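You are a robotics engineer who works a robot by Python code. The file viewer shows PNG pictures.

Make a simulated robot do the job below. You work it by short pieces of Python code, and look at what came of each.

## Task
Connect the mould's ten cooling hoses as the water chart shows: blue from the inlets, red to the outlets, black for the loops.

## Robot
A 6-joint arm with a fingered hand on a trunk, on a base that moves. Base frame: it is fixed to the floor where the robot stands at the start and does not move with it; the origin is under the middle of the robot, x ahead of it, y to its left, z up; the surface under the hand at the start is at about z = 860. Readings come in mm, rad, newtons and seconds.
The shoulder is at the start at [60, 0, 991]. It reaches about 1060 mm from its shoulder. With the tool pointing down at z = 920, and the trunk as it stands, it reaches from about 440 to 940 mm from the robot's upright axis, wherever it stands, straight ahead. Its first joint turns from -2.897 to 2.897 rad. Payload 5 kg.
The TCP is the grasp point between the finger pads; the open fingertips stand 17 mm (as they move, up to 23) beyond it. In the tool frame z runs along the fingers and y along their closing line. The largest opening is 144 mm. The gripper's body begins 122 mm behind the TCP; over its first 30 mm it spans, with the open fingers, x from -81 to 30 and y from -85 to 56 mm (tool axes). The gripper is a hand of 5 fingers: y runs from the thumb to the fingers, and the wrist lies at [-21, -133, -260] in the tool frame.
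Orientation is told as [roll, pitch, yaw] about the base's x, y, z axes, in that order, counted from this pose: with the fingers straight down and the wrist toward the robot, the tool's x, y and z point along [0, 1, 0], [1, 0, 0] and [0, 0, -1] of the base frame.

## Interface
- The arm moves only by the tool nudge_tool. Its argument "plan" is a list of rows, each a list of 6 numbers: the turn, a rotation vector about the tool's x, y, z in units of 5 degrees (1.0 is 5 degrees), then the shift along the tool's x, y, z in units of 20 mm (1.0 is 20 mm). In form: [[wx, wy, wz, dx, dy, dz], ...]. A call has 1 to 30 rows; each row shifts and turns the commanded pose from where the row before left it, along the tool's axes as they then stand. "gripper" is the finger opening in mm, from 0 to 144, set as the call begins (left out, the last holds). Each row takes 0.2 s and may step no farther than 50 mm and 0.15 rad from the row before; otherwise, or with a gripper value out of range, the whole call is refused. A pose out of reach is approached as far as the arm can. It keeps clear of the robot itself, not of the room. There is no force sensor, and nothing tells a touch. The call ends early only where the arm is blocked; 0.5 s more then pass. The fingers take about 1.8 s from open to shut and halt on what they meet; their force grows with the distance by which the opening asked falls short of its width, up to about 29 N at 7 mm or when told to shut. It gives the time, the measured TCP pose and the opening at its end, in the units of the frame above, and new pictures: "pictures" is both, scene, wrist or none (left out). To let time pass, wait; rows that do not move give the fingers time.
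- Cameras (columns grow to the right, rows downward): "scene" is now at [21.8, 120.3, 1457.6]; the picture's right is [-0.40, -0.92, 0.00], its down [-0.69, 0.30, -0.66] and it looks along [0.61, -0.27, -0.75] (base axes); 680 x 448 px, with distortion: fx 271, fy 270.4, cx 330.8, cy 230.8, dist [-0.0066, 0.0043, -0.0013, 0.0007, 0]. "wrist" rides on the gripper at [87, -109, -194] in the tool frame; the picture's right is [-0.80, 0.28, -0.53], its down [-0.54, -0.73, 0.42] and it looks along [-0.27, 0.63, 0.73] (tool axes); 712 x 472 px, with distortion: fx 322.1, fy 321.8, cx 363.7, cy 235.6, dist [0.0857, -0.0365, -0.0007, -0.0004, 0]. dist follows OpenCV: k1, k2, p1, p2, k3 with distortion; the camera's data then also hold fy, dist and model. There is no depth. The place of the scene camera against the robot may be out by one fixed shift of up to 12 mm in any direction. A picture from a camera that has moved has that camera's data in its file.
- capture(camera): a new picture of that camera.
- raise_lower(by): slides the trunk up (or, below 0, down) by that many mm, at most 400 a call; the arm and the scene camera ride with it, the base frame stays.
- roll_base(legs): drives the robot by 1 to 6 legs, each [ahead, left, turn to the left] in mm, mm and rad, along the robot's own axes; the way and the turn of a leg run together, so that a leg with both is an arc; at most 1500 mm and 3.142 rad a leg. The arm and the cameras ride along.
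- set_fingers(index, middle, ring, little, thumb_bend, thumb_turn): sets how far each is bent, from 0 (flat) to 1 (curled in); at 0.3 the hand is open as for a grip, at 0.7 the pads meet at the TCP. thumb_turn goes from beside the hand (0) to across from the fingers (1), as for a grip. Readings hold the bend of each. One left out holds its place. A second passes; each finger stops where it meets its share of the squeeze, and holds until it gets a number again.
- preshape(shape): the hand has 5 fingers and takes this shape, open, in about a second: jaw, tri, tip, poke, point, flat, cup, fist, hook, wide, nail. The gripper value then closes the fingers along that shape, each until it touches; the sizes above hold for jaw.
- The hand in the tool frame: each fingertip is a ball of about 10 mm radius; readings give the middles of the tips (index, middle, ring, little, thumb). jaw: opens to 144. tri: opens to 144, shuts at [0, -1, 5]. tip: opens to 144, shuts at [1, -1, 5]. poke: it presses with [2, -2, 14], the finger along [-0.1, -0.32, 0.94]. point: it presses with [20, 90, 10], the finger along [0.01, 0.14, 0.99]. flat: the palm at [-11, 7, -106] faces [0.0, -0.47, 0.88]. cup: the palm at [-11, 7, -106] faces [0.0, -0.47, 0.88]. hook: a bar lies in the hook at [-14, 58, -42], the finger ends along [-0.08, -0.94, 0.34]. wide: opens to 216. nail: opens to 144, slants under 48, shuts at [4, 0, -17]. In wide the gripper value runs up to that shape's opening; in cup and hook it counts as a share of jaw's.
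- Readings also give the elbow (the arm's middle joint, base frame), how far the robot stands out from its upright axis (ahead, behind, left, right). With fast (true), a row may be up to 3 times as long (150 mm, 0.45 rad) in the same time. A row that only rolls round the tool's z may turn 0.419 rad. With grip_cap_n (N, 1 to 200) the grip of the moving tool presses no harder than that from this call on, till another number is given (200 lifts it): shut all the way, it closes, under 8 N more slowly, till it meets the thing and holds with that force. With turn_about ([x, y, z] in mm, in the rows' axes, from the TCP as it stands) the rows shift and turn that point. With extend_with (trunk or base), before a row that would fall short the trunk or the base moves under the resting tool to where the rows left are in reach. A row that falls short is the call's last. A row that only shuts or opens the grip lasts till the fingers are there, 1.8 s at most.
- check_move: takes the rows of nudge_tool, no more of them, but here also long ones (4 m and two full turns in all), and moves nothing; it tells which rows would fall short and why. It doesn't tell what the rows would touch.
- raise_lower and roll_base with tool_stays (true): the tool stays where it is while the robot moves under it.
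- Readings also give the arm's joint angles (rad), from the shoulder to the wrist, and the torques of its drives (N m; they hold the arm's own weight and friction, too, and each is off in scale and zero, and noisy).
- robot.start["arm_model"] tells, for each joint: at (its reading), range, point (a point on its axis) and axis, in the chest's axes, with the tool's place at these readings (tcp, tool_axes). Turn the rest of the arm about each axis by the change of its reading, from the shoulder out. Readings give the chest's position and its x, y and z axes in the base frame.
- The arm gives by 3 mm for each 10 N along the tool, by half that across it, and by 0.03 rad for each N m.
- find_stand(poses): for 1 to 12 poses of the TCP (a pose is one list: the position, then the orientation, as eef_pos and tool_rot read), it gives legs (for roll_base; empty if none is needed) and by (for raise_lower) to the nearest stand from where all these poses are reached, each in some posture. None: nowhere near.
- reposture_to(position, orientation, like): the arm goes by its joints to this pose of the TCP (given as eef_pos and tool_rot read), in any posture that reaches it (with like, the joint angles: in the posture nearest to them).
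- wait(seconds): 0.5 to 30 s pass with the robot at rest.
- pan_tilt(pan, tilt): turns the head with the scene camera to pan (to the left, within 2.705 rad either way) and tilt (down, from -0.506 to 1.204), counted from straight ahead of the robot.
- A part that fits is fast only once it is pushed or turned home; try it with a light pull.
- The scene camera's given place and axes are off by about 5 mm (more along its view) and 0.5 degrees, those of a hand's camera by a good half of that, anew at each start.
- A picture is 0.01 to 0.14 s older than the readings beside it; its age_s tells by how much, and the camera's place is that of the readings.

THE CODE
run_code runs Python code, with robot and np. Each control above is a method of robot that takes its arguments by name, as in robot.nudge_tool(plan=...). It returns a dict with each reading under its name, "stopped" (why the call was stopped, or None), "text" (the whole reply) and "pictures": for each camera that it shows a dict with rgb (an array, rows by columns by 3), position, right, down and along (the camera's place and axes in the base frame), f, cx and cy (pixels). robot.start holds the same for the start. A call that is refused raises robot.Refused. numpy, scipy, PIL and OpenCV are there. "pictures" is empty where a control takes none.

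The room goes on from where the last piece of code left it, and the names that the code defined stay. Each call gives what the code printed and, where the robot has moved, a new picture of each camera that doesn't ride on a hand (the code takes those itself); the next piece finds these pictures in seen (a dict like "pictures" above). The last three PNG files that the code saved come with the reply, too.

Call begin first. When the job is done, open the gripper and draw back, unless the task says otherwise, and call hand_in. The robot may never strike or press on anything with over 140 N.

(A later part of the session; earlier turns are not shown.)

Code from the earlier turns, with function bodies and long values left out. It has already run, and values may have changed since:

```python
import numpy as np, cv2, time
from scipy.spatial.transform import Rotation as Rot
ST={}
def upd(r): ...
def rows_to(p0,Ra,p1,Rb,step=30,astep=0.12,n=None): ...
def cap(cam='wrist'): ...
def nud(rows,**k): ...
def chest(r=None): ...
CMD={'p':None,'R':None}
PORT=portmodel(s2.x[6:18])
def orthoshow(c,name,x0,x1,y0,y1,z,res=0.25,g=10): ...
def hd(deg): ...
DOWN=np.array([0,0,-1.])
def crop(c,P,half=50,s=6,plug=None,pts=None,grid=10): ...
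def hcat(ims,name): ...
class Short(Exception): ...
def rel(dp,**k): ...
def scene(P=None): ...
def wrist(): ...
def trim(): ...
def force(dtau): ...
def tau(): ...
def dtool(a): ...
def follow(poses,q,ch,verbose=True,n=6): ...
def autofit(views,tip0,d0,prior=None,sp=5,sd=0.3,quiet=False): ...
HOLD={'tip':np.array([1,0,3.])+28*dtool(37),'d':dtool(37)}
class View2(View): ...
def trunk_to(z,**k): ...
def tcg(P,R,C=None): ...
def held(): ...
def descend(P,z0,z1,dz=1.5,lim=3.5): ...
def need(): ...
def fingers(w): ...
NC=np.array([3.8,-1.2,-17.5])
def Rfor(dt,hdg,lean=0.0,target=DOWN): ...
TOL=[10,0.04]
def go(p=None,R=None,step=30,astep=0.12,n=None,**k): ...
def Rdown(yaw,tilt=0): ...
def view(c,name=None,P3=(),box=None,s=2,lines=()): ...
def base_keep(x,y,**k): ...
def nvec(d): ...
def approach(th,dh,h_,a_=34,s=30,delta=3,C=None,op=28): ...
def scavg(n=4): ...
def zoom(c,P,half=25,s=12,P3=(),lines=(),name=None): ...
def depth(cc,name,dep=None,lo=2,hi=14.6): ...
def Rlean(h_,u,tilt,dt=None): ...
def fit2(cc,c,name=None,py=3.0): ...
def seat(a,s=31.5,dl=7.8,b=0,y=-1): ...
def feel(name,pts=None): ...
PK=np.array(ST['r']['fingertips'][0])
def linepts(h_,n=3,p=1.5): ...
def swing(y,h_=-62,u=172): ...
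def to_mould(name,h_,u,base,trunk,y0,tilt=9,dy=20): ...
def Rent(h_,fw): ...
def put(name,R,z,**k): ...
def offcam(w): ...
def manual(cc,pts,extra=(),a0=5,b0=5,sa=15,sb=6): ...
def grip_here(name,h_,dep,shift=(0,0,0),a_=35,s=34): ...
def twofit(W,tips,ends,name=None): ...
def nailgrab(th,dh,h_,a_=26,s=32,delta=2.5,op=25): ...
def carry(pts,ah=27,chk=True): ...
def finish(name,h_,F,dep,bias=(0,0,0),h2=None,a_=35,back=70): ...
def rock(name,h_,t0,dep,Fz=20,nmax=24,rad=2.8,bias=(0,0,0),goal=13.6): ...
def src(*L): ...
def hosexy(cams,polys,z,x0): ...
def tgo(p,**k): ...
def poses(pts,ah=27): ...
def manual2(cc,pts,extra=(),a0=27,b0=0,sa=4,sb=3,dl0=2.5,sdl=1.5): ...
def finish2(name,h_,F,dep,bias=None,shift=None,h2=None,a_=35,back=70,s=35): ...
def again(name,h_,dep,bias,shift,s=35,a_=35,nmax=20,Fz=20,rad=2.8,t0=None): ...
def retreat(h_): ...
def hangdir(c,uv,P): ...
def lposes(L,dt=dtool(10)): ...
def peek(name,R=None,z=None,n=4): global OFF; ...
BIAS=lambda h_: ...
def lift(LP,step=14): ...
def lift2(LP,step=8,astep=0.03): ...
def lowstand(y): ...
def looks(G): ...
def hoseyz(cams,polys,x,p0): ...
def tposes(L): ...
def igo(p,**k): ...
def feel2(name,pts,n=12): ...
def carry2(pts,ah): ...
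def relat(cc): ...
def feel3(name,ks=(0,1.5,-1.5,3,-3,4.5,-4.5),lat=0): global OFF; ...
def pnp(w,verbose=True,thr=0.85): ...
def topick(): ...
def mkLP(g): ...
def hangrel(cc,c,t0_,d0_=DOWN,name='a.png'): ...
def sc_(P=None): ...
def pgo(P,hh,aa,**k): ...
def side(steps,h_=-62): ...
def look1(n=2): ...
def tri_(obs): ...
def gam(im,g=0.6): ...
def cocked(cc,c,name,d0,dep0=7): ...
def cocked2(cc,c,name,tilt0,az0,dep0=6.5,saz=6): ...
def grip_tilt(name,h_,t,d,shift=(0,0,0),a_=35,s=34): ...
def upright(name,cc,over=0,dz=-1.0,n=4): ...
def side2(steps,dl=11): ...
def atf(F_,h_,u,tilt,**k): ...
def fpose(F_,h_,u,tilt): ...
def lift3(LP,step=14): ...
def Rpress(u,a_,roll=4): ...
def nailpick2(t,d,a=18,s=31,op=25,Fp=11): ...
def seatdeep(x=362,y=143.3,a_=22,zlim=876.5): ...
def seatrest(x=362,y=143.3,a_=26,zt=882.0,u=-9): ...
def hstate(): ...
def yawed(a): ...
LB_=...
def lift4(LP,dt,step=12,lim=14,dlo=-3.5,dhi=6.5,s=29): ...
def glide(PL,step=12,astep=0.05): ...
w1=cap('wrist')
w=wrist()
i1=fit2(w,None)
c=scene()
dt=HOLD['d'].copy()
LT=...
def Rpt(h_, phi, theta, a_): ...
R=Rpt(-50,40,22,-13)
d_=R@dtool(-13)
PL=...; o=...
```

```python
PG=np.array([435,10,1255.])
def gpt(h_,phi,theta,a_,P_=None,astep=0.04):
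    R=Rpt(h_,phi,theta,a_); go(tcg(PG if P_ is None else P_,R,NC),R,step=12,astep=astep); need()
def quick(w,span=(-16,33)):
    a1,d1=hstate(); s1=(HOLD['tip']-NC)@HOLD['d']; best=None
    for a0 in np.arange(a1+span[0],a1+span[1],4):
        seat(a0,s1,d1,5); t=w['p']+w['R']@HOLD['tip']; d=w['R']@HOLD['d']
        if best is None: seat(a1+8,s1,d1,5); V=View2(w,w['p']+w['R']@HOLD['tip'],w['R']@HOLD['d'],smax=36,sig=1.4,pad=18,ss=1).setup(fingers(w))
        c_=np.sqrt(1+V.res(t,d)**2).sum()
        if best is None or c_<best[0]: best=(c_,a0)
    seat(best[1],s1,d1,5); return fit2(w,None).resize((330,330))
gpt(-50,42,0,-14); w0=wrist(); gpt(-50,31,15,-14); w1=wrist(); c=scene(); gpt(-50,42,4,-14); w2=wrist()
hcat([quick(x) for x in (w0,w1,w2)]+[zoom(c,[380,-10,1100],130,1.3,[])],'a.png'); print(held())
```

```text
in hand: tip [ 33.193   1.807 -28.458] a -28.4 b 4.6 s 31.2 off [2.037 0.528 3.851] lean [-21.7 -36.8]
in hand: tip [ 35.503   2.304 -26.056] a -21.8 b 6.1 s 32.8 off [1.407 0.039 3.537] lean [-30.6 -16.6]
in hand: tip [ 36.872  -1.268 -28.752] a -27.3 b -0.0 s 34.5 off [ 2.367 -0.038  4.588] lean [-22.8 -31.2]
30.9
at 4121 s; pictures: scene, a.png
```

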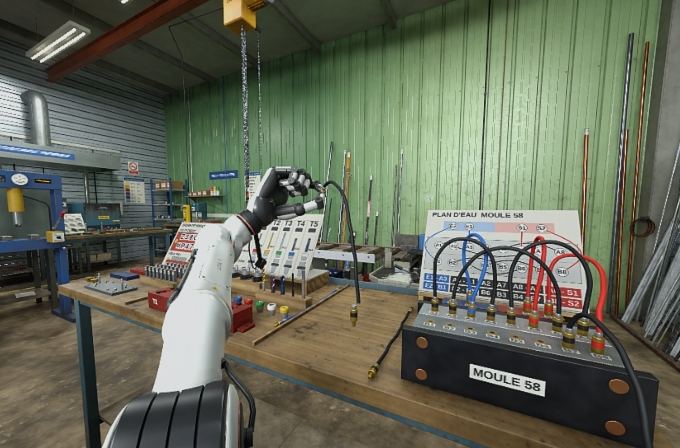

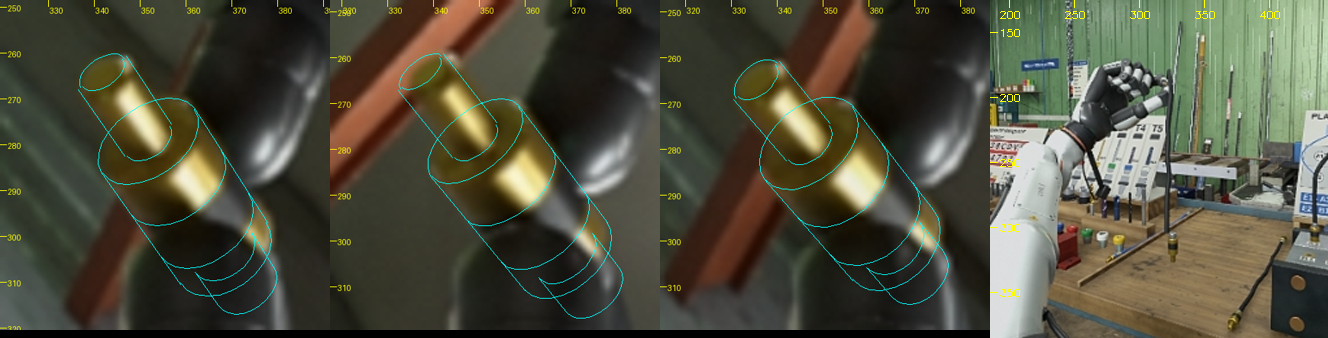

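```python
dt=dtool(-26)
LB=[([455,20,1250],55,-32,-85),([470,20,1215],68,-4,-45),([470,20,1130],78,4,-24),([445,15,1030],84,0,-14),([415,10,945],88,-8,-10),([395,10,892],89,-8,-8)]
PL=lposes(LB,dt); o=follow(PL,np.array(ST['r']['joint angles']),chest())
assert max(x[3] for x in o)<0.01 and min(x[1] for x in o)>0.05
glide(PL,step=12,astep=0.05); w=wrist(); c=scene([520,0,900]); hcat([view(w,box=(300,230,440,370),s=3),zoom(c,[520,0,900],120,2,[])],'a.png')
```

```text
[ 468.    8. 1250.] [ 1.07  0.19  0.93 -1.82  1.05  0.06] sv 0.32 lim 0.39 err 0.000 elbow [ -71. -159. 1017.] wr [ 186.   84. 1228.]
[ 487.   17. 1210.] [ 1.43  0.05  1.01 -0.16  0.6  -0.85] sv 0.27 lim 0.95 err 0.000 elbow [ -97. -210. 1028.] wr [ 215.  -79. 1264.]
[ 485.   22. 1121.] [ 1.62  0.15  0.92  0.33  1.06 -1.47] sv 0.31 lim 0.89 err 0.000 elbow [ -57. -212. 1021.] wr [ 277. -140. 1250.]
[ 458.   16. 1018.] [ 1.63  0.15  1.03  0.24  1.3  -1.67] sv 0.35 lim 0.91 err 0.000 elbow [ -58. -213. 1021.] wr [ 300. -138. 1211.]
[427.  10. 931.] [ 1.57  0.11  1.2   0.08  1.36 -1.72] sv 0.40 lim 1.03 err 0.000 elbow [ -73. -212. 1024.] wr [ 301. -112. 1166.]
[406.  10. 878.] [ 1.56  0.04  1.4   0.13  1.26 -1.76] sv 0.46 lim 1.16 err 0.000 elbow [ -97. -217. 1029.] wr [ 290. -109. 1120.]
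Traceback (most recent call last):
  File "code471", line 5, in <module>
    glide(PL,step=12,astep=0.05); w=wrist(); c=scene([520,0,900]); hcat([view(w,box=(300,230,440,370),s=3),zoom(c,[520,0,900],120,2,[])],'a.png')
    ~~~~~^^^^^^^^^^^^^^^^^^^^^^^
  File "code467", line 9, in glide
    if r.get('stopped') or held()<24: CMD['p']=None; raise Short('stopped %s sep %.1f'%(r.get('stopped'),held()))
                                                     ^^^^^^^^^^^^^^^^^^^^^^^^^^^^^^^^^^^^^^^^^^^^^^^^^^^^^^^^^^^^
Short: stopped None sep 17.7
at 4131 s; pictures: scene
```

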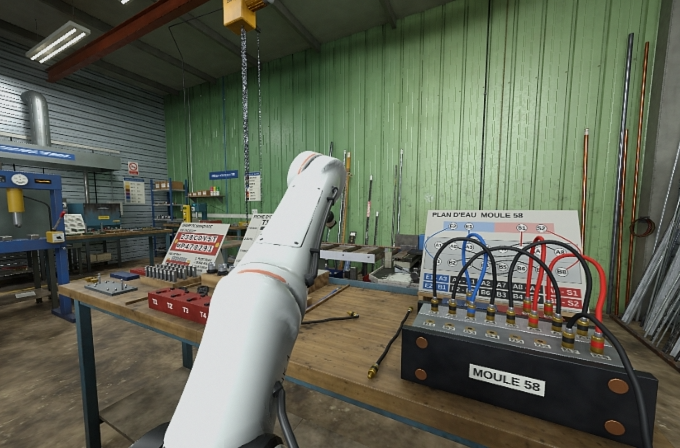

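```python
print(ST['p']); go(gripper=30); trunk_to(740)
go([380,40,1080],Rdown(10,15),step=20,astep=0.08); w=wrist(); orthoshow(w,'a.png',270,760,-200,300,869,0.6,20); view(w,s=1.4).save('b.png')
```

```text
[ 484.9   19.1 1180.3]
at 4137 s; pictures: scene, a.png, b.png
```

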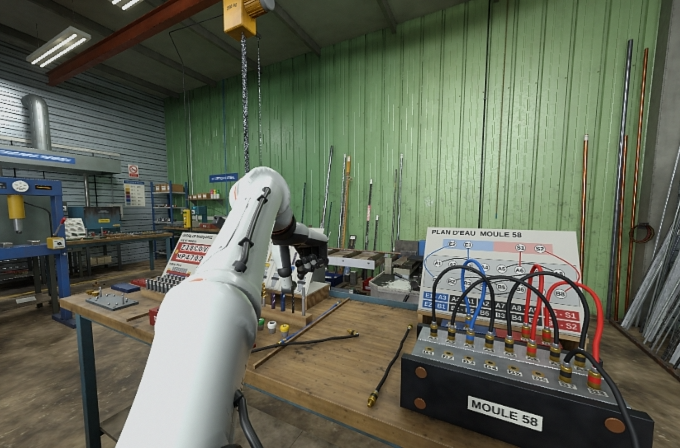

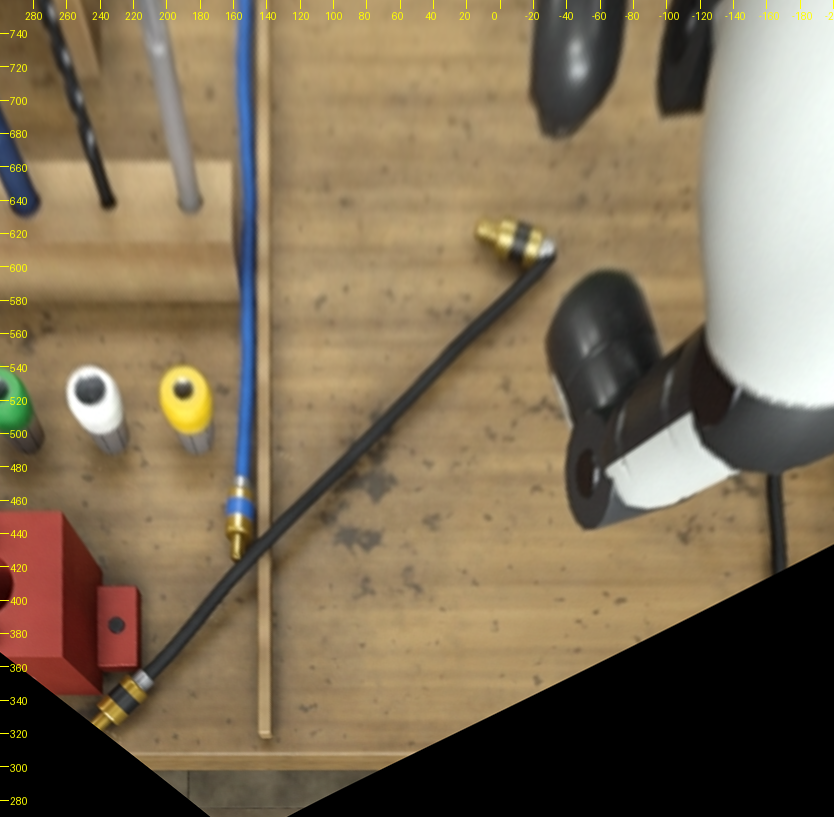

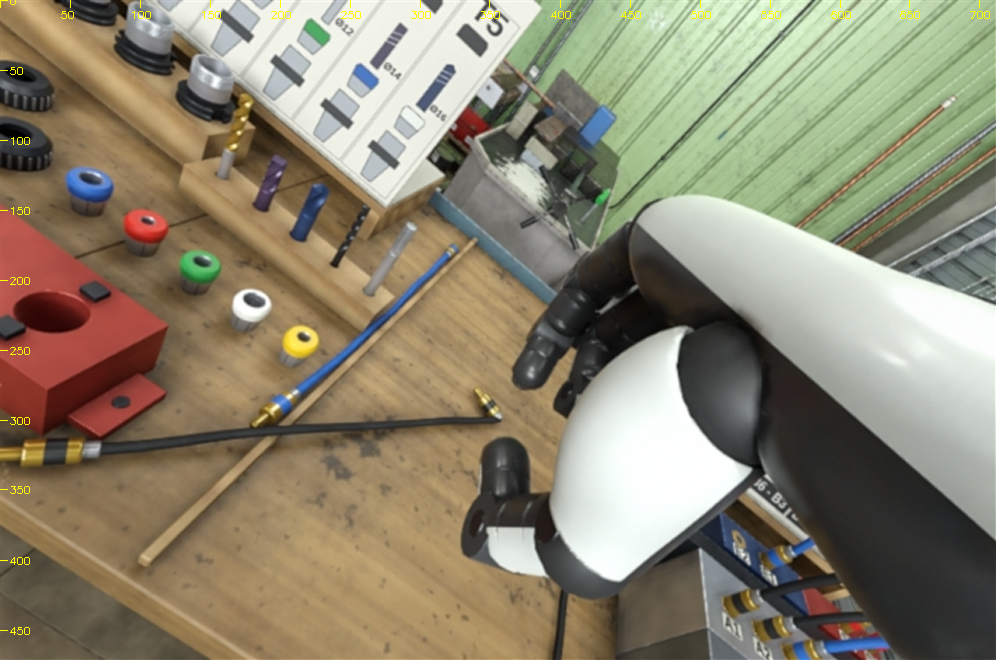

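```python
upd(robot.preshape(shape='poke')); RP=Rdown(10,0)
go(np.array([520,50,960])-RP@PK,RP,step=20,astep=0.08); go(np.array([530,42,915])-RP@PK,RP,step=12); trim()
w=wrist(); orthoshow(w,'a.png',400,640,-60,180,865,0.3,10)
```

```text
trim [-0.074 -0.092  0.074] [-0.     0.    -0.001]
at 4144 s; pictures: scene, a.png
```

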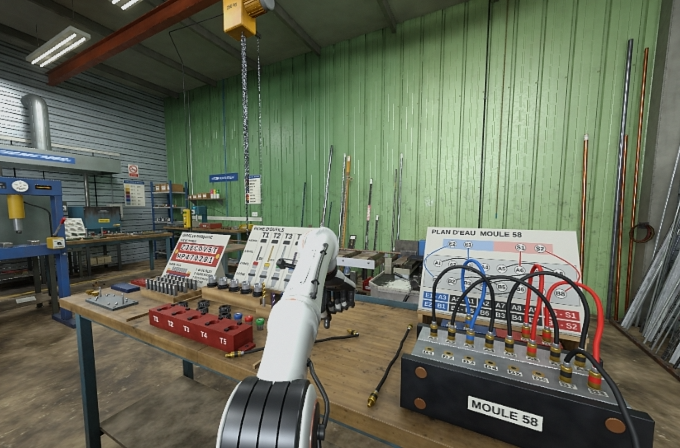

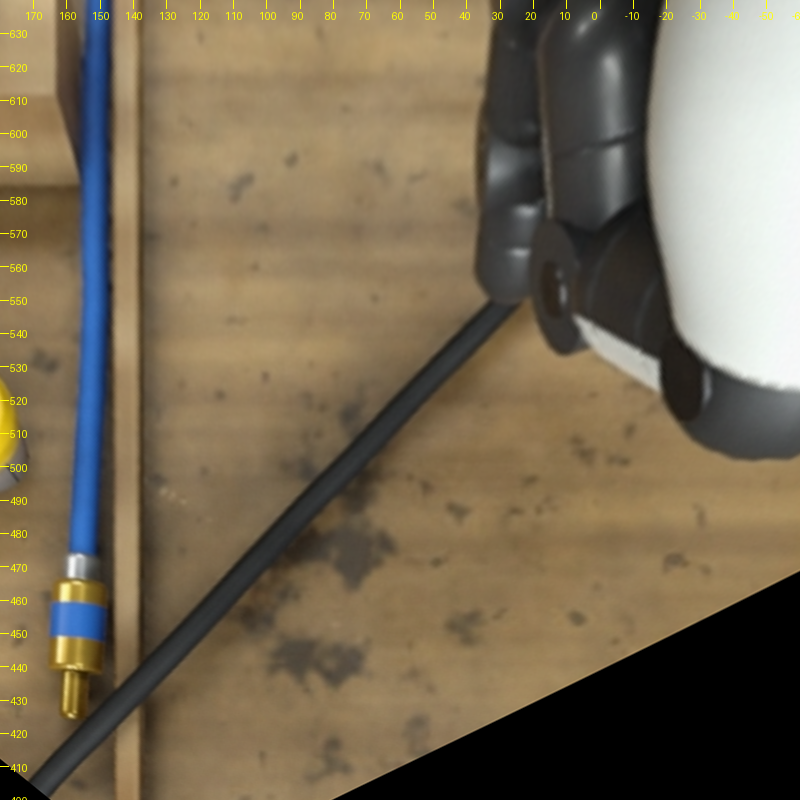

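```python
def dragh(P_,v,RP,lim=3.5):
    Pd=np.array([P_[0],P_[1],879.5])-RP@PK; go(Pd+[0,0,25],RP,step=15,astep=0.08)
    w=descend(Pd,Pd[2]+4,Pd[2]-6,dz=1.0,lim=lim); rel([v[0],v[1],0],step=4); rel([0,0,25],step=8)
dragh([538,38],[-40,38],RP)
go([330,190,1030],Rdown(10,15),step=20,astep=0.08); w=wrist(); orthoshow(w,'a.png',240,520,60,340,867,0.35,20)
```

```text
stop z 879.4 F [-1.835 -1.656  5.845] lag [-0.385 -0.976  2.23 ] tips [537.206  36.546 876.632 530.988  41.127 940.123]
at 4159 s; pictures: scene, a.png
```

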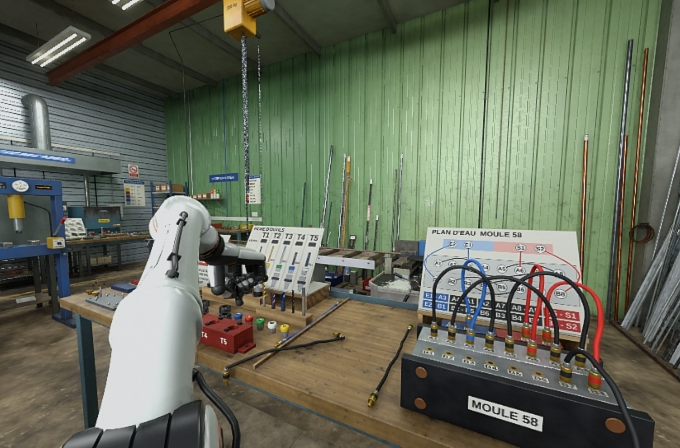

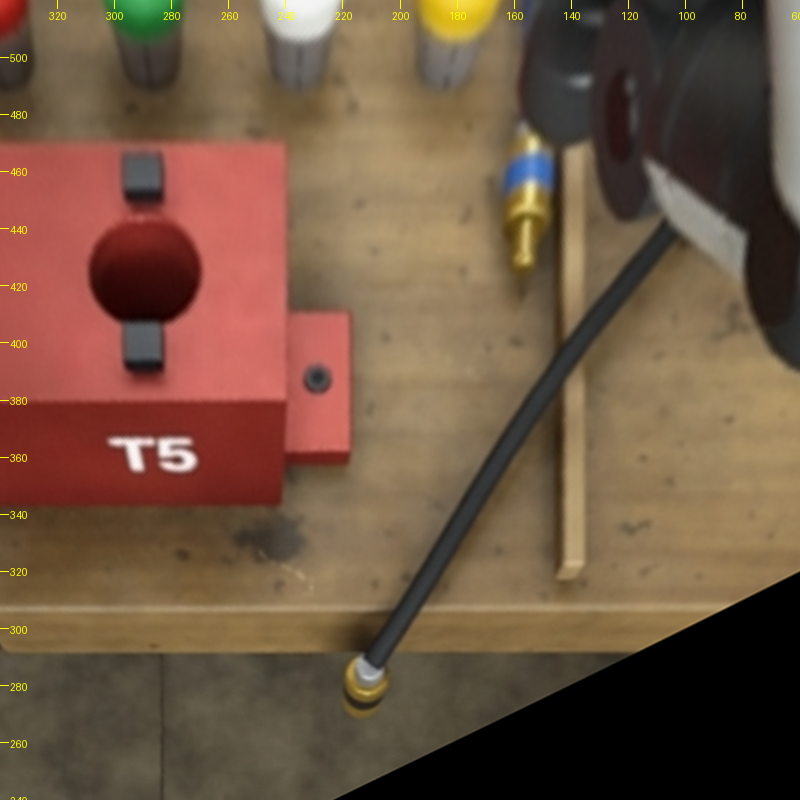

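```python
go([380,0,1080],step=20)
lowstand(210)
W=looks([290,210,835])
```

```text
tool will be at y 254.0
[259.2 252.3 976.3] [-296.8, -42.0, 1.836]
at 4179 s; pictures: scene, a.png
```

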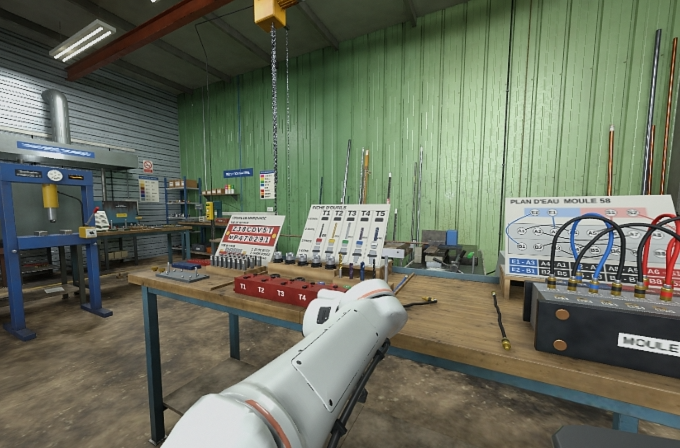

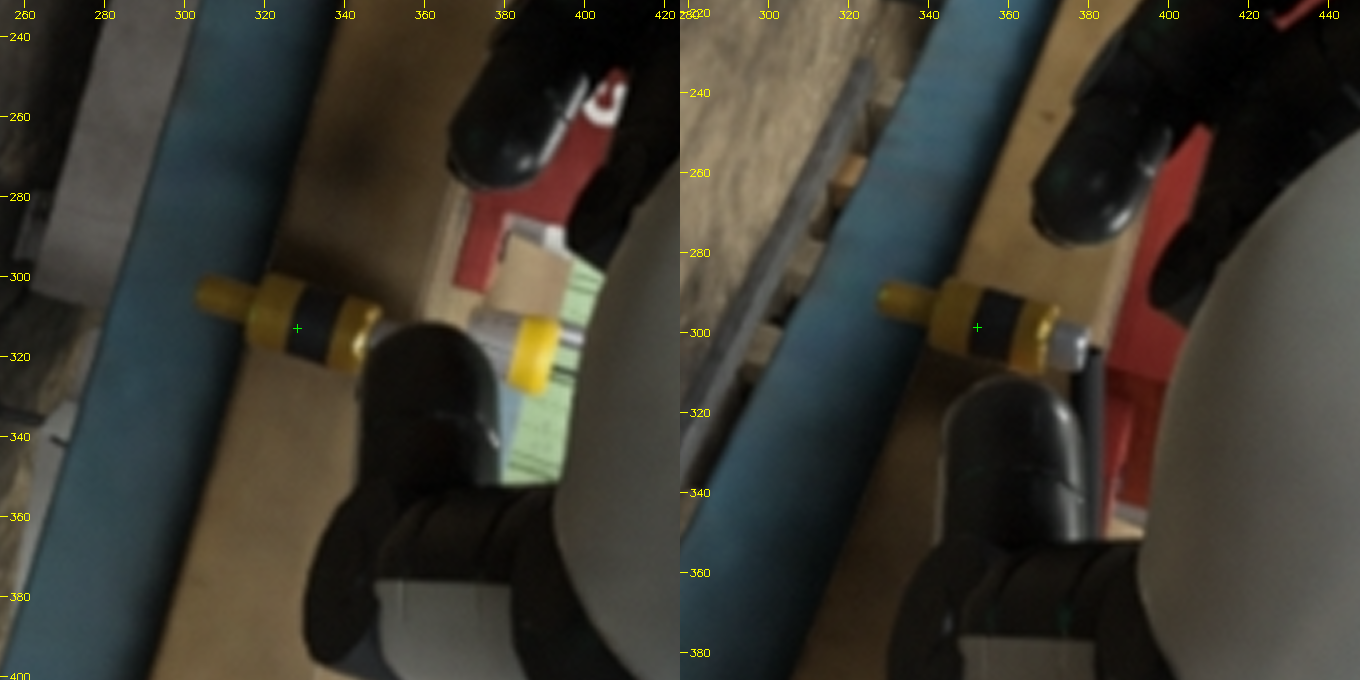

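```python
t,d=twofit(W,[(303.2,303.8),(327.7,291)],[(348,315),(371,303)],'b.png'); print(t,d)
w,i0=approach(t,d,1,a_=32,s=32,delta=3.0,C=NC,op=25)
go(gripper=0,grip_cap_n=200); upd(robot.wait(seconds=0.5)); need(); w=wrist(); hcat([i0,fit2(w,None)],'a.png'); print(held())
```

```text
fit tip [290.018 211.533 811.564] d [-0.003 -0.006 -1.   ] rms 0.61 sd [0.29  0.131 0.114 0.008 0.014]
len 41.2 pinch [290.1 211.7 842.6]
[290.018 211.533 811.564] [-0.003 -0.006 -1.   ]
trim [-1.628 -1.373  0.787] [-0.004 -0.003 -0.001]
before: delta 3.9 y -2.6 tips [  2.9  22.5 -15.8   3.3 -23.4 -18.3]
in hand: tip [27.27  -0.577 -0.942] a 34.9 b 2.5 s 28.7 off [-0.068 -0.616  0.145] lean [-2.5 -2.4]
30.3
at 4184 s; pictures: scene, b.png, a.png
```

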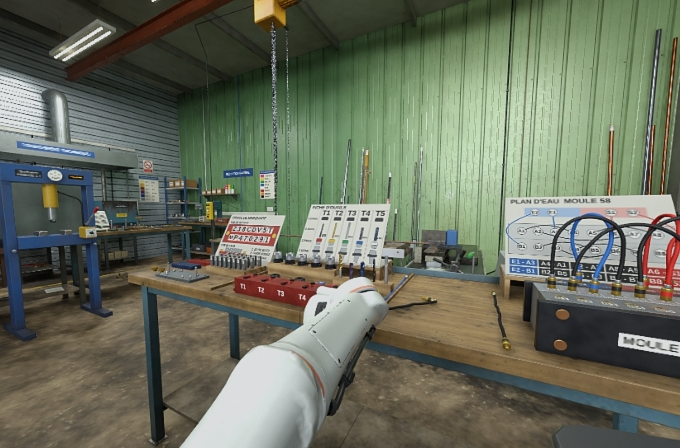

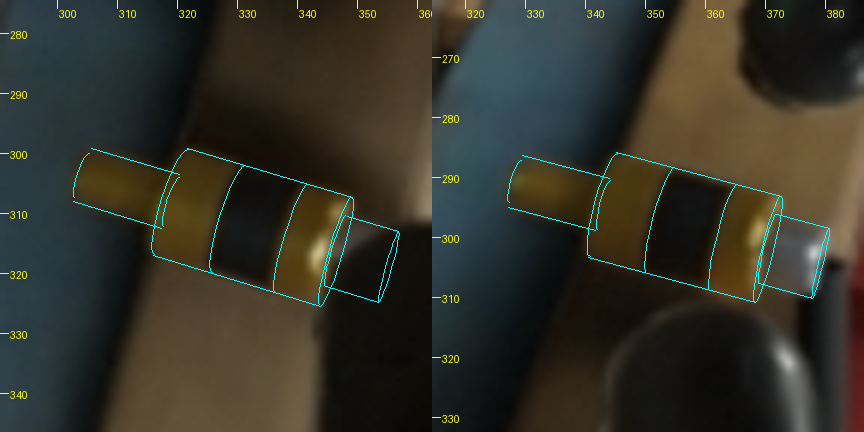

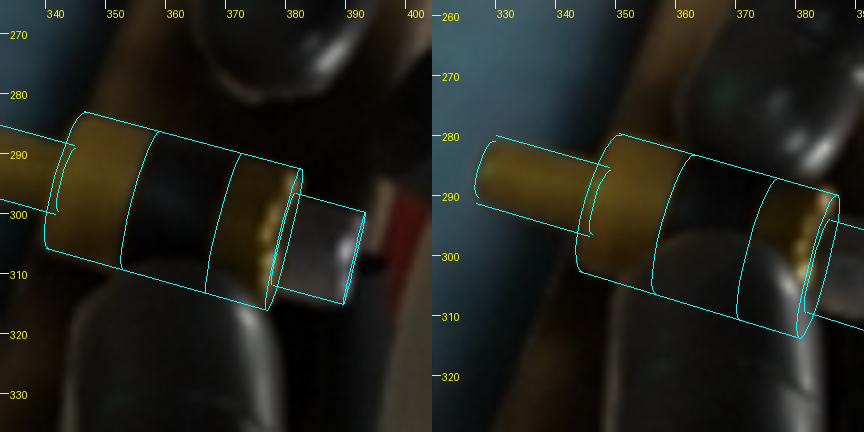

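```python
go(gripper=25); upd(robot.wait(seconds=1.5)); rel([0,0,3.5],step=2); upd(robot.wait(seconds=1.5))
go(gripper=0,grip_cap_n=200); upd(robot.wait(seconds=0.5)); need(); w=wrist(); seat(34,32,0,1); i1=fit2(w,None); print(held())
rel([-8,0,30],step=6); w=wrist(); hcat([i1,fit2(w,None),view(w,box=(310,240,430,400),s=2.7)],'a.png')
```

```text
in hand: tip [31.54  -1.948  2.547] a 33.5 b -2.2 s 34.2 off [-0.755  0.571  1.18 ] lean [-1.2  2.3]
30.2
in hand: tip [32.807 -1.954  1.61 ] a 29.6 b -2.2 s 34.7 off [-1.116  0.604  2.014] lean [2.8 2.4]
at 4193 s; pictures: scene, a.png
```

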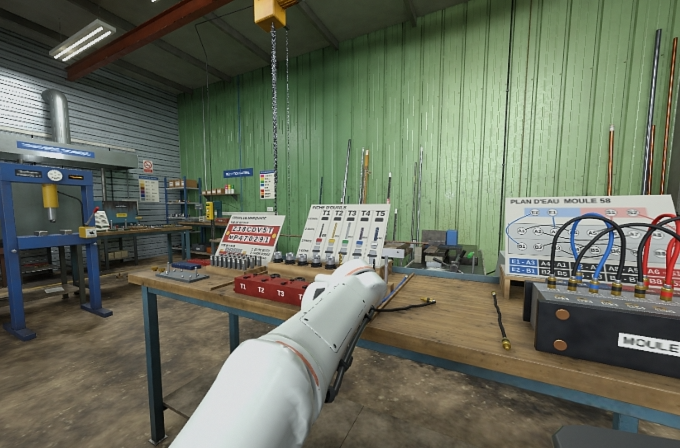

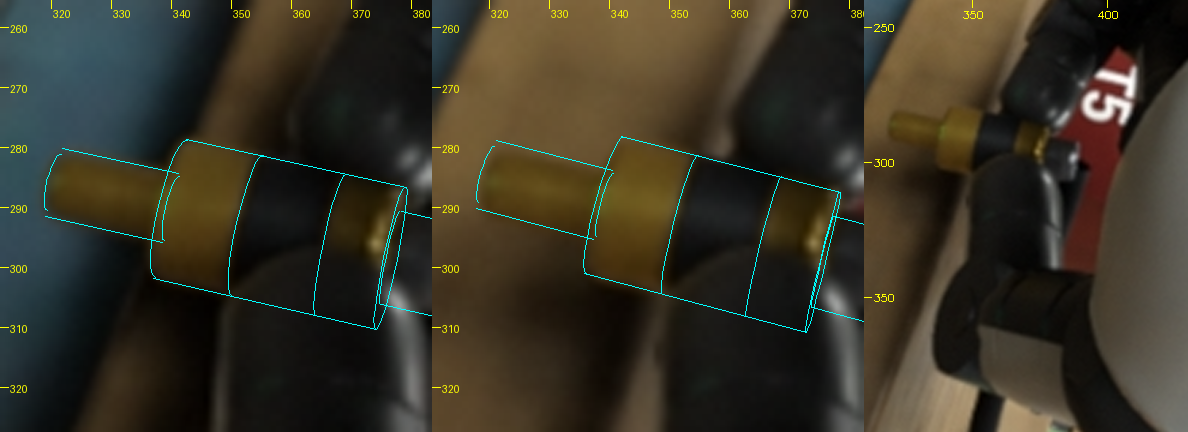

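```python
dt=HOLD['d'].copy(); ims=[]
def shot(P_=None,k=130,s=1.6):
    c=scene(); ims.append(zoom(c,ST['p']+[60,-30,-90] if P_ is None else P_,k,s,[]))
rel([0,0,70],step=10); need(); base_keep(-295,-230); need(); shot()
trunk_to(760); need(); print(ST['p'],held()); shot()
L=[([330,10,1100],20,-25,-25)]; PL=lposes(L,dt); o=follow(PL,np.array(ST['r']['joint angles']),chest())
assert max(x[3] for x in o)<0.01 and min(x[1] for x in o)>0.08
glide(PL); base_keep(-160,-290); need(); shot(); print(ST['p'])
L=[([450,-25,1200],22,-40,-60),([440,-20,1275],25,-58,-98)]; PL=lposes(L,dt); o=follow(PL,np.array(ST['r']['joint angles']),chest())
hcat(ims,'a.png')
```

```text
[ 295.3   27.4 1065.9] 30.2
[ 343.    5. 1089.] [ 1.58  0.21  0.95 -0.21  1.24 -1.43] sv 0.35 lim 0.88 err 0.000 elbow [-204. -143. 1097.] wr [ 144.  -50. 1297.]
12 rows, sep 29.2
[ 480.   -55.6 1090.4]
[ 462.  -33. 1189.] [ 1.42  0.52  0.21 -0.71  1.68 -1.17] sv 0.00 lim 0.17 err 0.000 elbow [  18. -149. 1048.] wr [ 241.  -51. 1380.]
[ 450.  -31. 1265.] [ 1.26  0.58  0.03 -1.15  1.78 -0.89] sv 0.08 lim 0.00 err 0.146 elbow [  17. -110. 1034.] wr [ 190.    3. 1391.]
at 4204 s; pictures: scene, a.png
```

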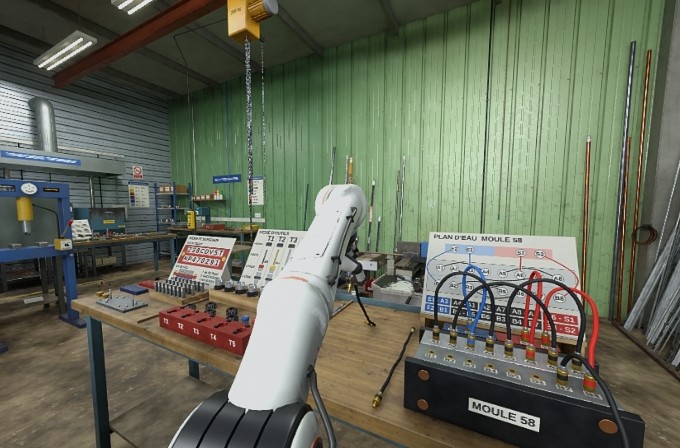

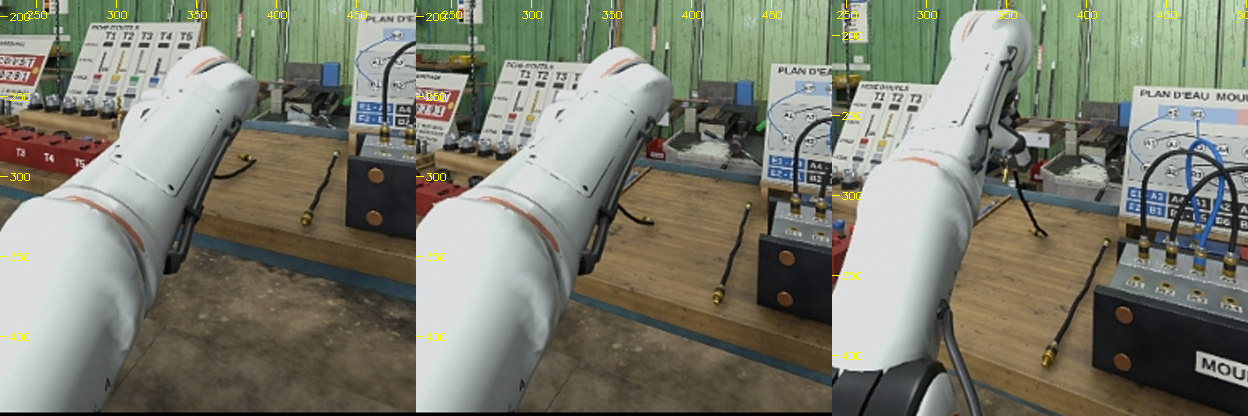

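```python
ims=[]; trunk_to(955); need(); shot([470,-50,1090])
L=[([430,-40,1292],24,-45,-65),([350,-30,1290],26,-65,-100),([275,-25,1290],26,-76,-116)]; PL=lposes(L,dt); o=follow(PL,np.array(ST['r']['joint angles']),chest())
assert max(x[3] for x in o)<0.01 and min(x[1] for x in o)>0.08
glide(PL,step=10,astep=0.04); upd(robot.wait(seconds=1.5)); shot([275,-25,1090]); w=wrist(); ims.append(fit2(w,None)); hcat(ims,'a.png')
```

```text
[ 441.  -48. 1281.] [ 1.41  0.06  1.18 -0.63  1.1  -0.7 ] sv 0.37 lim 0.97 err 0.000 elbow [-119. -210. 1304.] wr [ 222.  -53. 1475.]
[ 359.  -41. 1279.] [ 1.13 -0.06  1.38 -1.31  1.37 -0.08] sv 0.44 lim 1.19 err 0.000 elbow [-160. -224. 1309.] wr [ 132.   29. 1451.]
[ 282.  -38. 1280.] [ 0.92 -0.1   1.43 -1.66  1.76  0.  ] sv 0.44 lim 1.10 err 0.000 elbow [-170. -231. 1310.] wr [  68.   79. 1443.]
29 rows, sep 28.4
in hand: tip [31.237 -1.407  4.437] a 32.2 b -2.0 s 34.9 off [-2.066  1.01   3.344] lean [-12.  -20.3]
at 4216 s; pictures: scene, a.png
```

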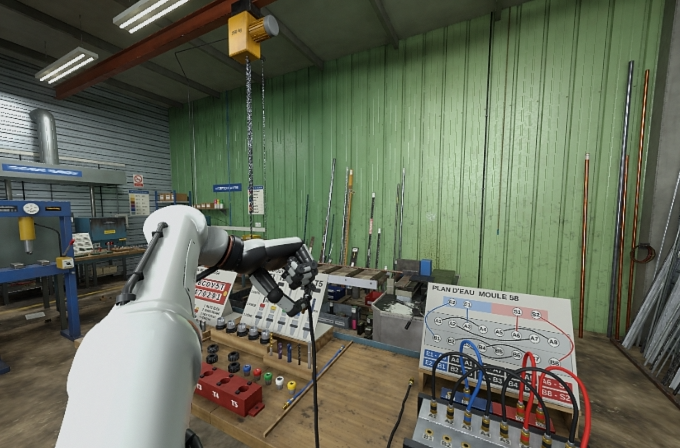

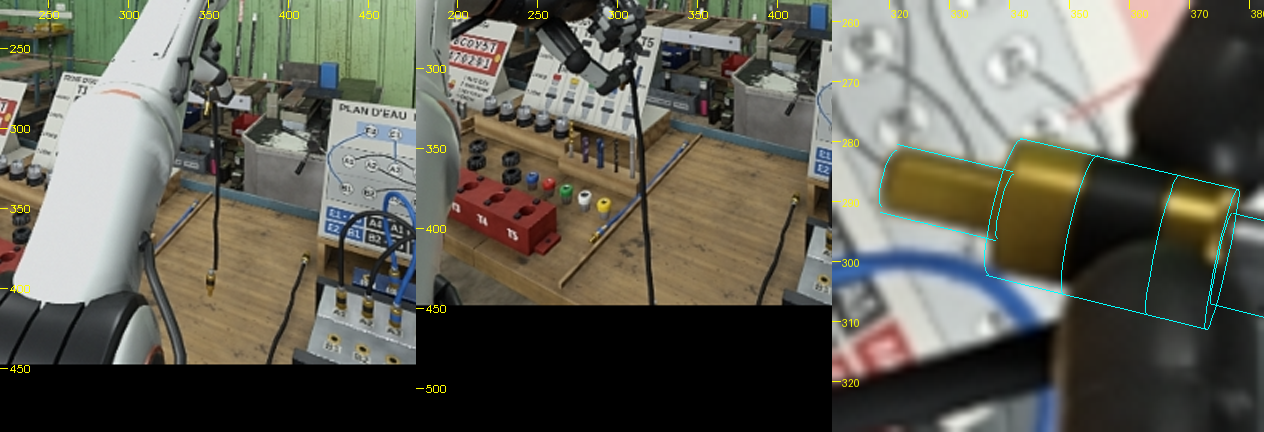

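```python
ims=[]; trunk_to(745); need(); base_keep(-175,-720); need(); print(ST['p'],held())
c=scene([380,-460,960]); w=wrist(); cc=pnp(w) or w; ims=[zoom(c,[330,-460,920],130,2.6,[]),fit2(w,None)]; hcat(ims,'a.png')
```

```text
[ 267.5 -464.  1072.9] 28.4
pnp 6 B1 B2 B3 B4 B5 B6 shift [-0.496 -1.289 -0.625] rot [0.045 0.258 0.1  ] rms 0.10
in hand: tip [31.616 -1.265  4.352] a 31.3 b -1.9 s 35.1 off [-2.163  1.088  3.627] lean [-11.9 -21.3]
at 4227 s; pictures: scene, a.png
```

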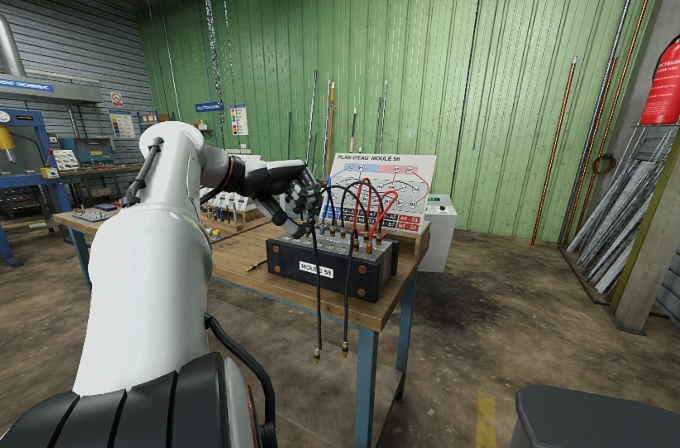

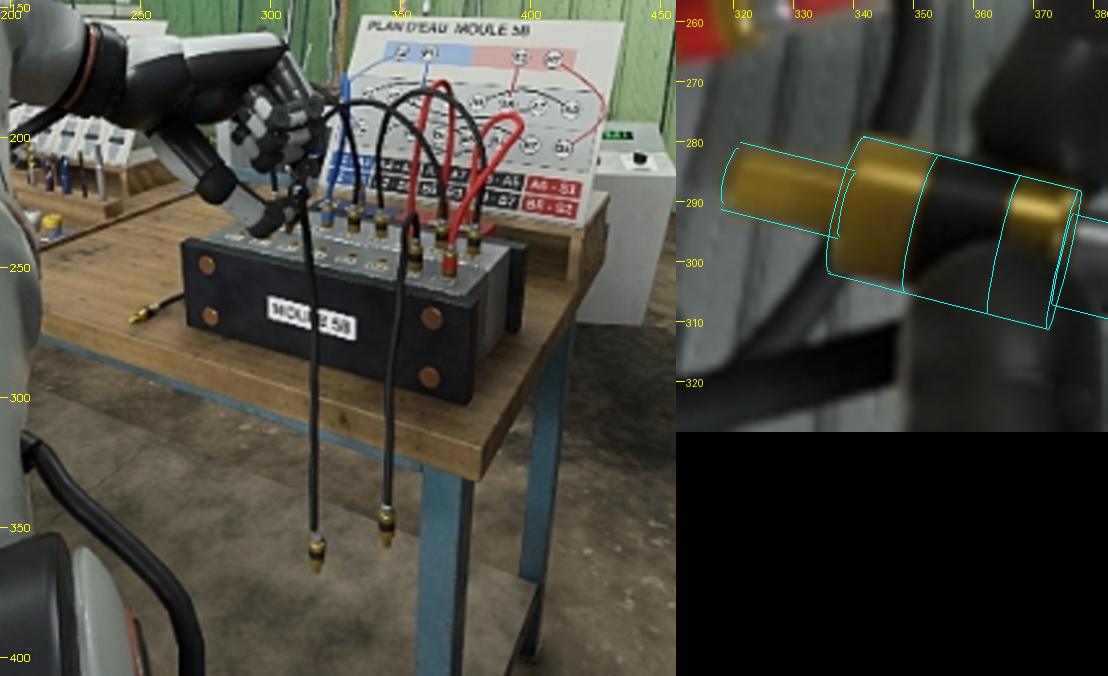

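```python
name='B6'; P=PORT[name]; h=-78; dt=HOLD['d'].copy()
OFF=(cc['p']+cc['R']@HOLD['tip'])-(w['p']+w['R']@HOLD['tip']); print(OFF)
L=[([335,-452,1075],24,-77,-130),([395,-455,1055],16,-78,-150),([418,-459,1030],6,-78,-165)]; PL=lposes(L,dt); o=follow(PL,np.array(ST['r']['joint angles']),chest())
assert max(x[3] for x in o)<0.01 and min(x[1] for x in o)>0.08
glide(PL,step=8,astep=0.03)
cc,c=peek(name,Rlean(h,-165,0),9); zoom(c,P+[-50,0,-20],100,3.5,[]).save('b.png'); print(held())
```

```text
[-0.504 -1.288 -0.625]
[ 342. -466. 1066.] [ 1.03  0.04  1.35 -1.66  1.62  0.07] sv 0.45 lim 1.13 err 0.000 elbow [-152. -622. 1100.] wr [ 123. -335. 1211.]
[ 401. -470. 1048.] [ 1.09  0.23  1.22 -1.73  1.62 -0.04] sv 0.45 lim 1.13 err 0.000 elbow [-103. -581. 1084.] wr [ 192. -308. 1174.]
[ 423. -475. 1024.] [ 1.13  0.34  1.1  -1.7   1.66 -0.24] sv 0.41 lim 1.06 err 0.000 elbow [ -71. -560. 1068.] wr [ 233. -298. 1159.]
25 rows, sep 28.4
pnp 4 B2 B3 B5 B6 shift [-0.177  0.322 -0.362] rot [0.865 0.047 0.53 ] rms 0.14
tip-port [-0.6  0.3  8.5] lean [-0. -0.] px [319.7 285.8] [339.1 290.6] scene col [np.float64(343.0), np.float64(343.3)] port col 343.1
29.099999999999998
at 4237 s; pictures: scene, a.png, b.png
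```

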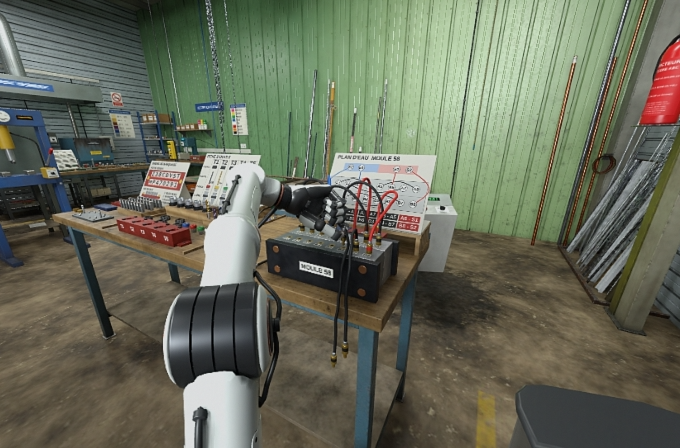

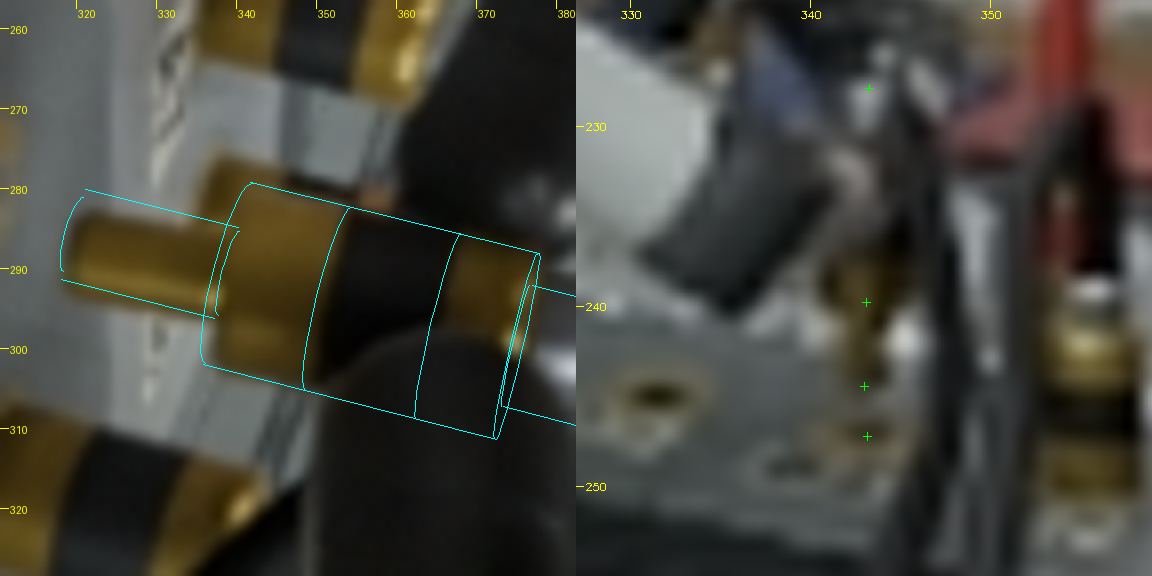

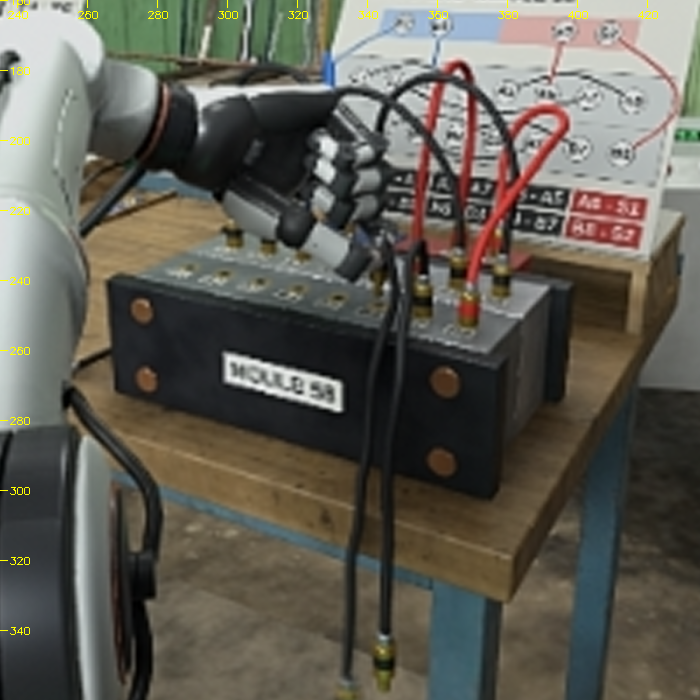

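```python
t,d=manual2(cc,[(0,(319.4,288.2)),(14.2,(338.6,291.8))],[(c,3,342.8),(c,18,342.7)],a0=32,b0=-3,sa=4,sb=3,dl0=3.5,sdl=1.5); print((t-P).round(1),np.degrees(-d[:2]).round(1))
put(name,Rlean(h,-165,0),5)
t0=feel2(name,linepts(h),8)
w=wrist(); cc=pnp(w,False) or offcam(w); t=cc['p']+cc['R']@HOLD['tip']; d=cc['R']@HOLD['d']; c=scavg(3)
hcat([crop(cc,t-20*d,36,7,(t,d)),zoom(c,P+[-40,0,0],70,3.6,[])],'a.png'); print(held())
```

```text
a,b,s,delta,y [33.5 -4.  35.   2.9 -0.7]
[-2.4 -0.1  8.8] [1.7 2.6]
touch [5.  0.5 3.2] [ 0.5 -0.6 -4.1] mean xy [ 0.4 -0.5]
28.299999999999997
at 4254 s; pictures: scene, a.png
```

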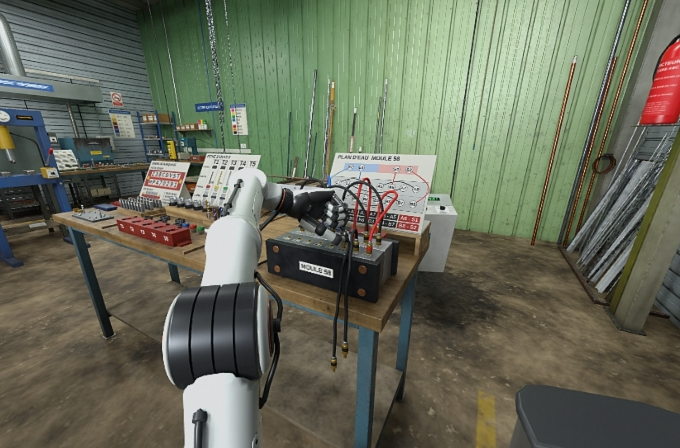

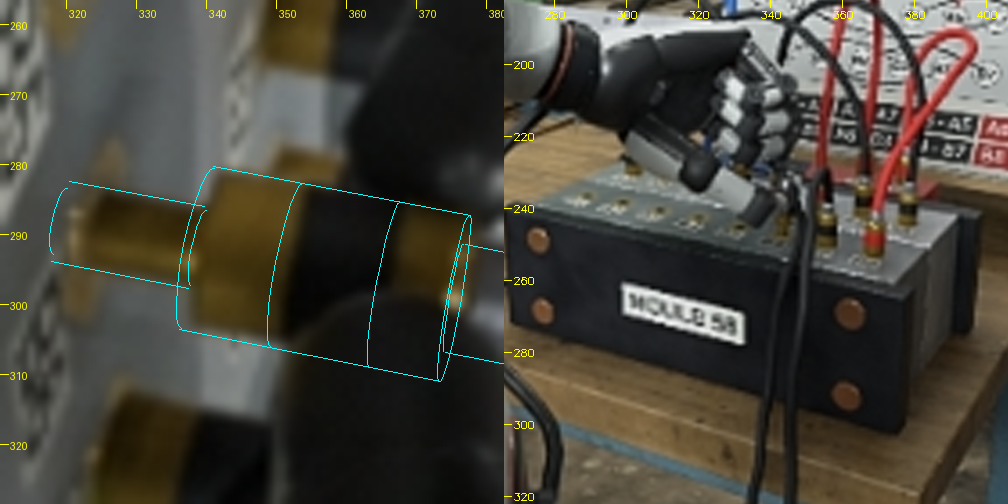

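```python
def push(name,h_,t0,dep,nmax=10,Fz=14,rad=1.2,fwd=0.8,goal=13.6):
    P=PORT[name]; TOL[:]=[30,0.09]; Pn=CMD['p'].copy(); F=force(tau()-t0); log=[]; hist=[]
    for i in range(nmax):
        ft=7 if dep<6 else (10 if dep<8 else Fz); Pn[2]-=np.clip((ft-F[2])*0.45,-1,2.0)
        Fr=F[:2]+fwd*hd(h_)[:2]-(0 if i==0 else -0.0*dz_[:2]); Pn[:2]+=np.clip(0.18*Fr,-0.9,0.9)
        dz_=rad*hd(h_+90*(i//2))*(i%2); go(Pn+dz_); F=force(tau()-t0)
        w=wrist(); cc=pnp(w,False) or offcam(w); dep,t,d=depth(cc,name,dep); hand=P[2]-(cc['p']+cc['R']@HOLD['tip'])[2]; hist.append(dep)
        g=cc['R'].T@(P+[0,0,25]-cc['p'])-NC; dl=g@nvec(cc['R'].T@DOWN)
        log.append('%s %.1f/%.1f d%.1f y%.1f s%.1f'%(F.round(0).astype(int),dep,hand,dl,g[1],held()))
        if held()<25.5 or hand-dep>7 or dl>7.5: print('slipping'); break
        if len(hist)>1 and min(hist[-2:])>goal and hand>goal: break
    print(name,' | '.join(log)); return dep,F,cc,t,d
dep,F,cc,t,d=push(name,h,t0,3.5,nmax=9); c=scavg(2)
hcat([crop(cc,t-20*d,36,7,(t,d)),zoom(c,P+[-40,0,0],70,3.6,[])],'a.png')
```

```text
B6 [2 0 4] 3.1/5.1 d2.0 y-1.0 s28.6 | [1 1 7] 3.3/5.8 d1.9 y-0.8 s28.4 | [ 1 -1  6] 3.4/5.8 d1.9 y-0.8 s28.4 | [-2  0  6] 3.5/6.1 d1.8 y-1.8 s28.9 | [4 1 7] 3.5/6.3 d1.9 y-1.0 s28.7 | [2 0 8] 3.8/6.4 d1.9 y-1.2 s28.8 | [-1  0  8] 3.8/6.5 d1.8 y-1.7 s28.8 | [4 1 6] 3.8/6.3 d1.9 y-0.9 s28.3 | [-2  0  6] 3.7/6.5 d1.7 y-1.7 s28.3
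at 4264 s; pictures: scene, a.png
```

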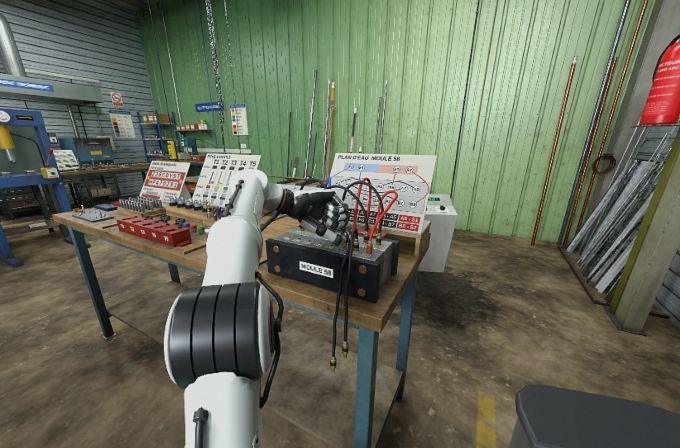

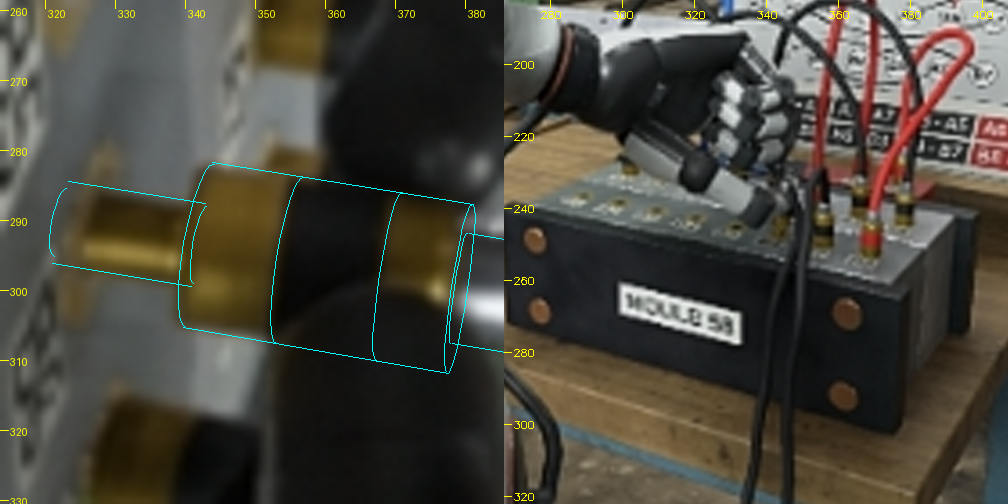

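```python
rel([0,0,1.2]); w=wrist(); cc=pnp(w,False) or offcam(w); c=scavg(6)
def leanfit(cc,c,name,dep):
    P=PORT[name]
    def prior(t,d):
        m=t+d*(P[2]-t[2])/d[2]; return np.r_[(m[:2]-P[:2])/0.4,d[:2]/0.1]
    t,d=P+[0,0,-dep],DOWN
    for i in range(2):
        V=[View2(cc,t,d,smax=42,sig=1.4,pad=4).setup(fingers(cc))]; t,d=autofit(V,t,d,prior,quiet=True)
    print('depth %.1f lean(top toward x,y)'%(P[2]-t[2]),np.degrees(-d[:2]).round(1),'hand says',np.degrees(-(cc['R']@HOLD['d'])[:2]).round(1),'view az %.0f'%np.degrees(np.arctan2(*(P-cc['position'])[1::-1])))
    return t,d
t,d=leanfit(cc,c,name,3.7)
hcat([crop(cc,t-20*d,36,8,(P+[0,0,-3.7],DOWN)),gam(zoom(c,P+[0,0,18],14,20,[P,P+[0,0,10.5],P+[0,0,36],P+[0,0,45]]),0.7)],'a.png')
```

```text
depth 3.2 lean(top toward x,y) [-2.1  4.3] hand says [0.2 0. ] view az -52
at 4264 s; pictures: scene, a.png
```

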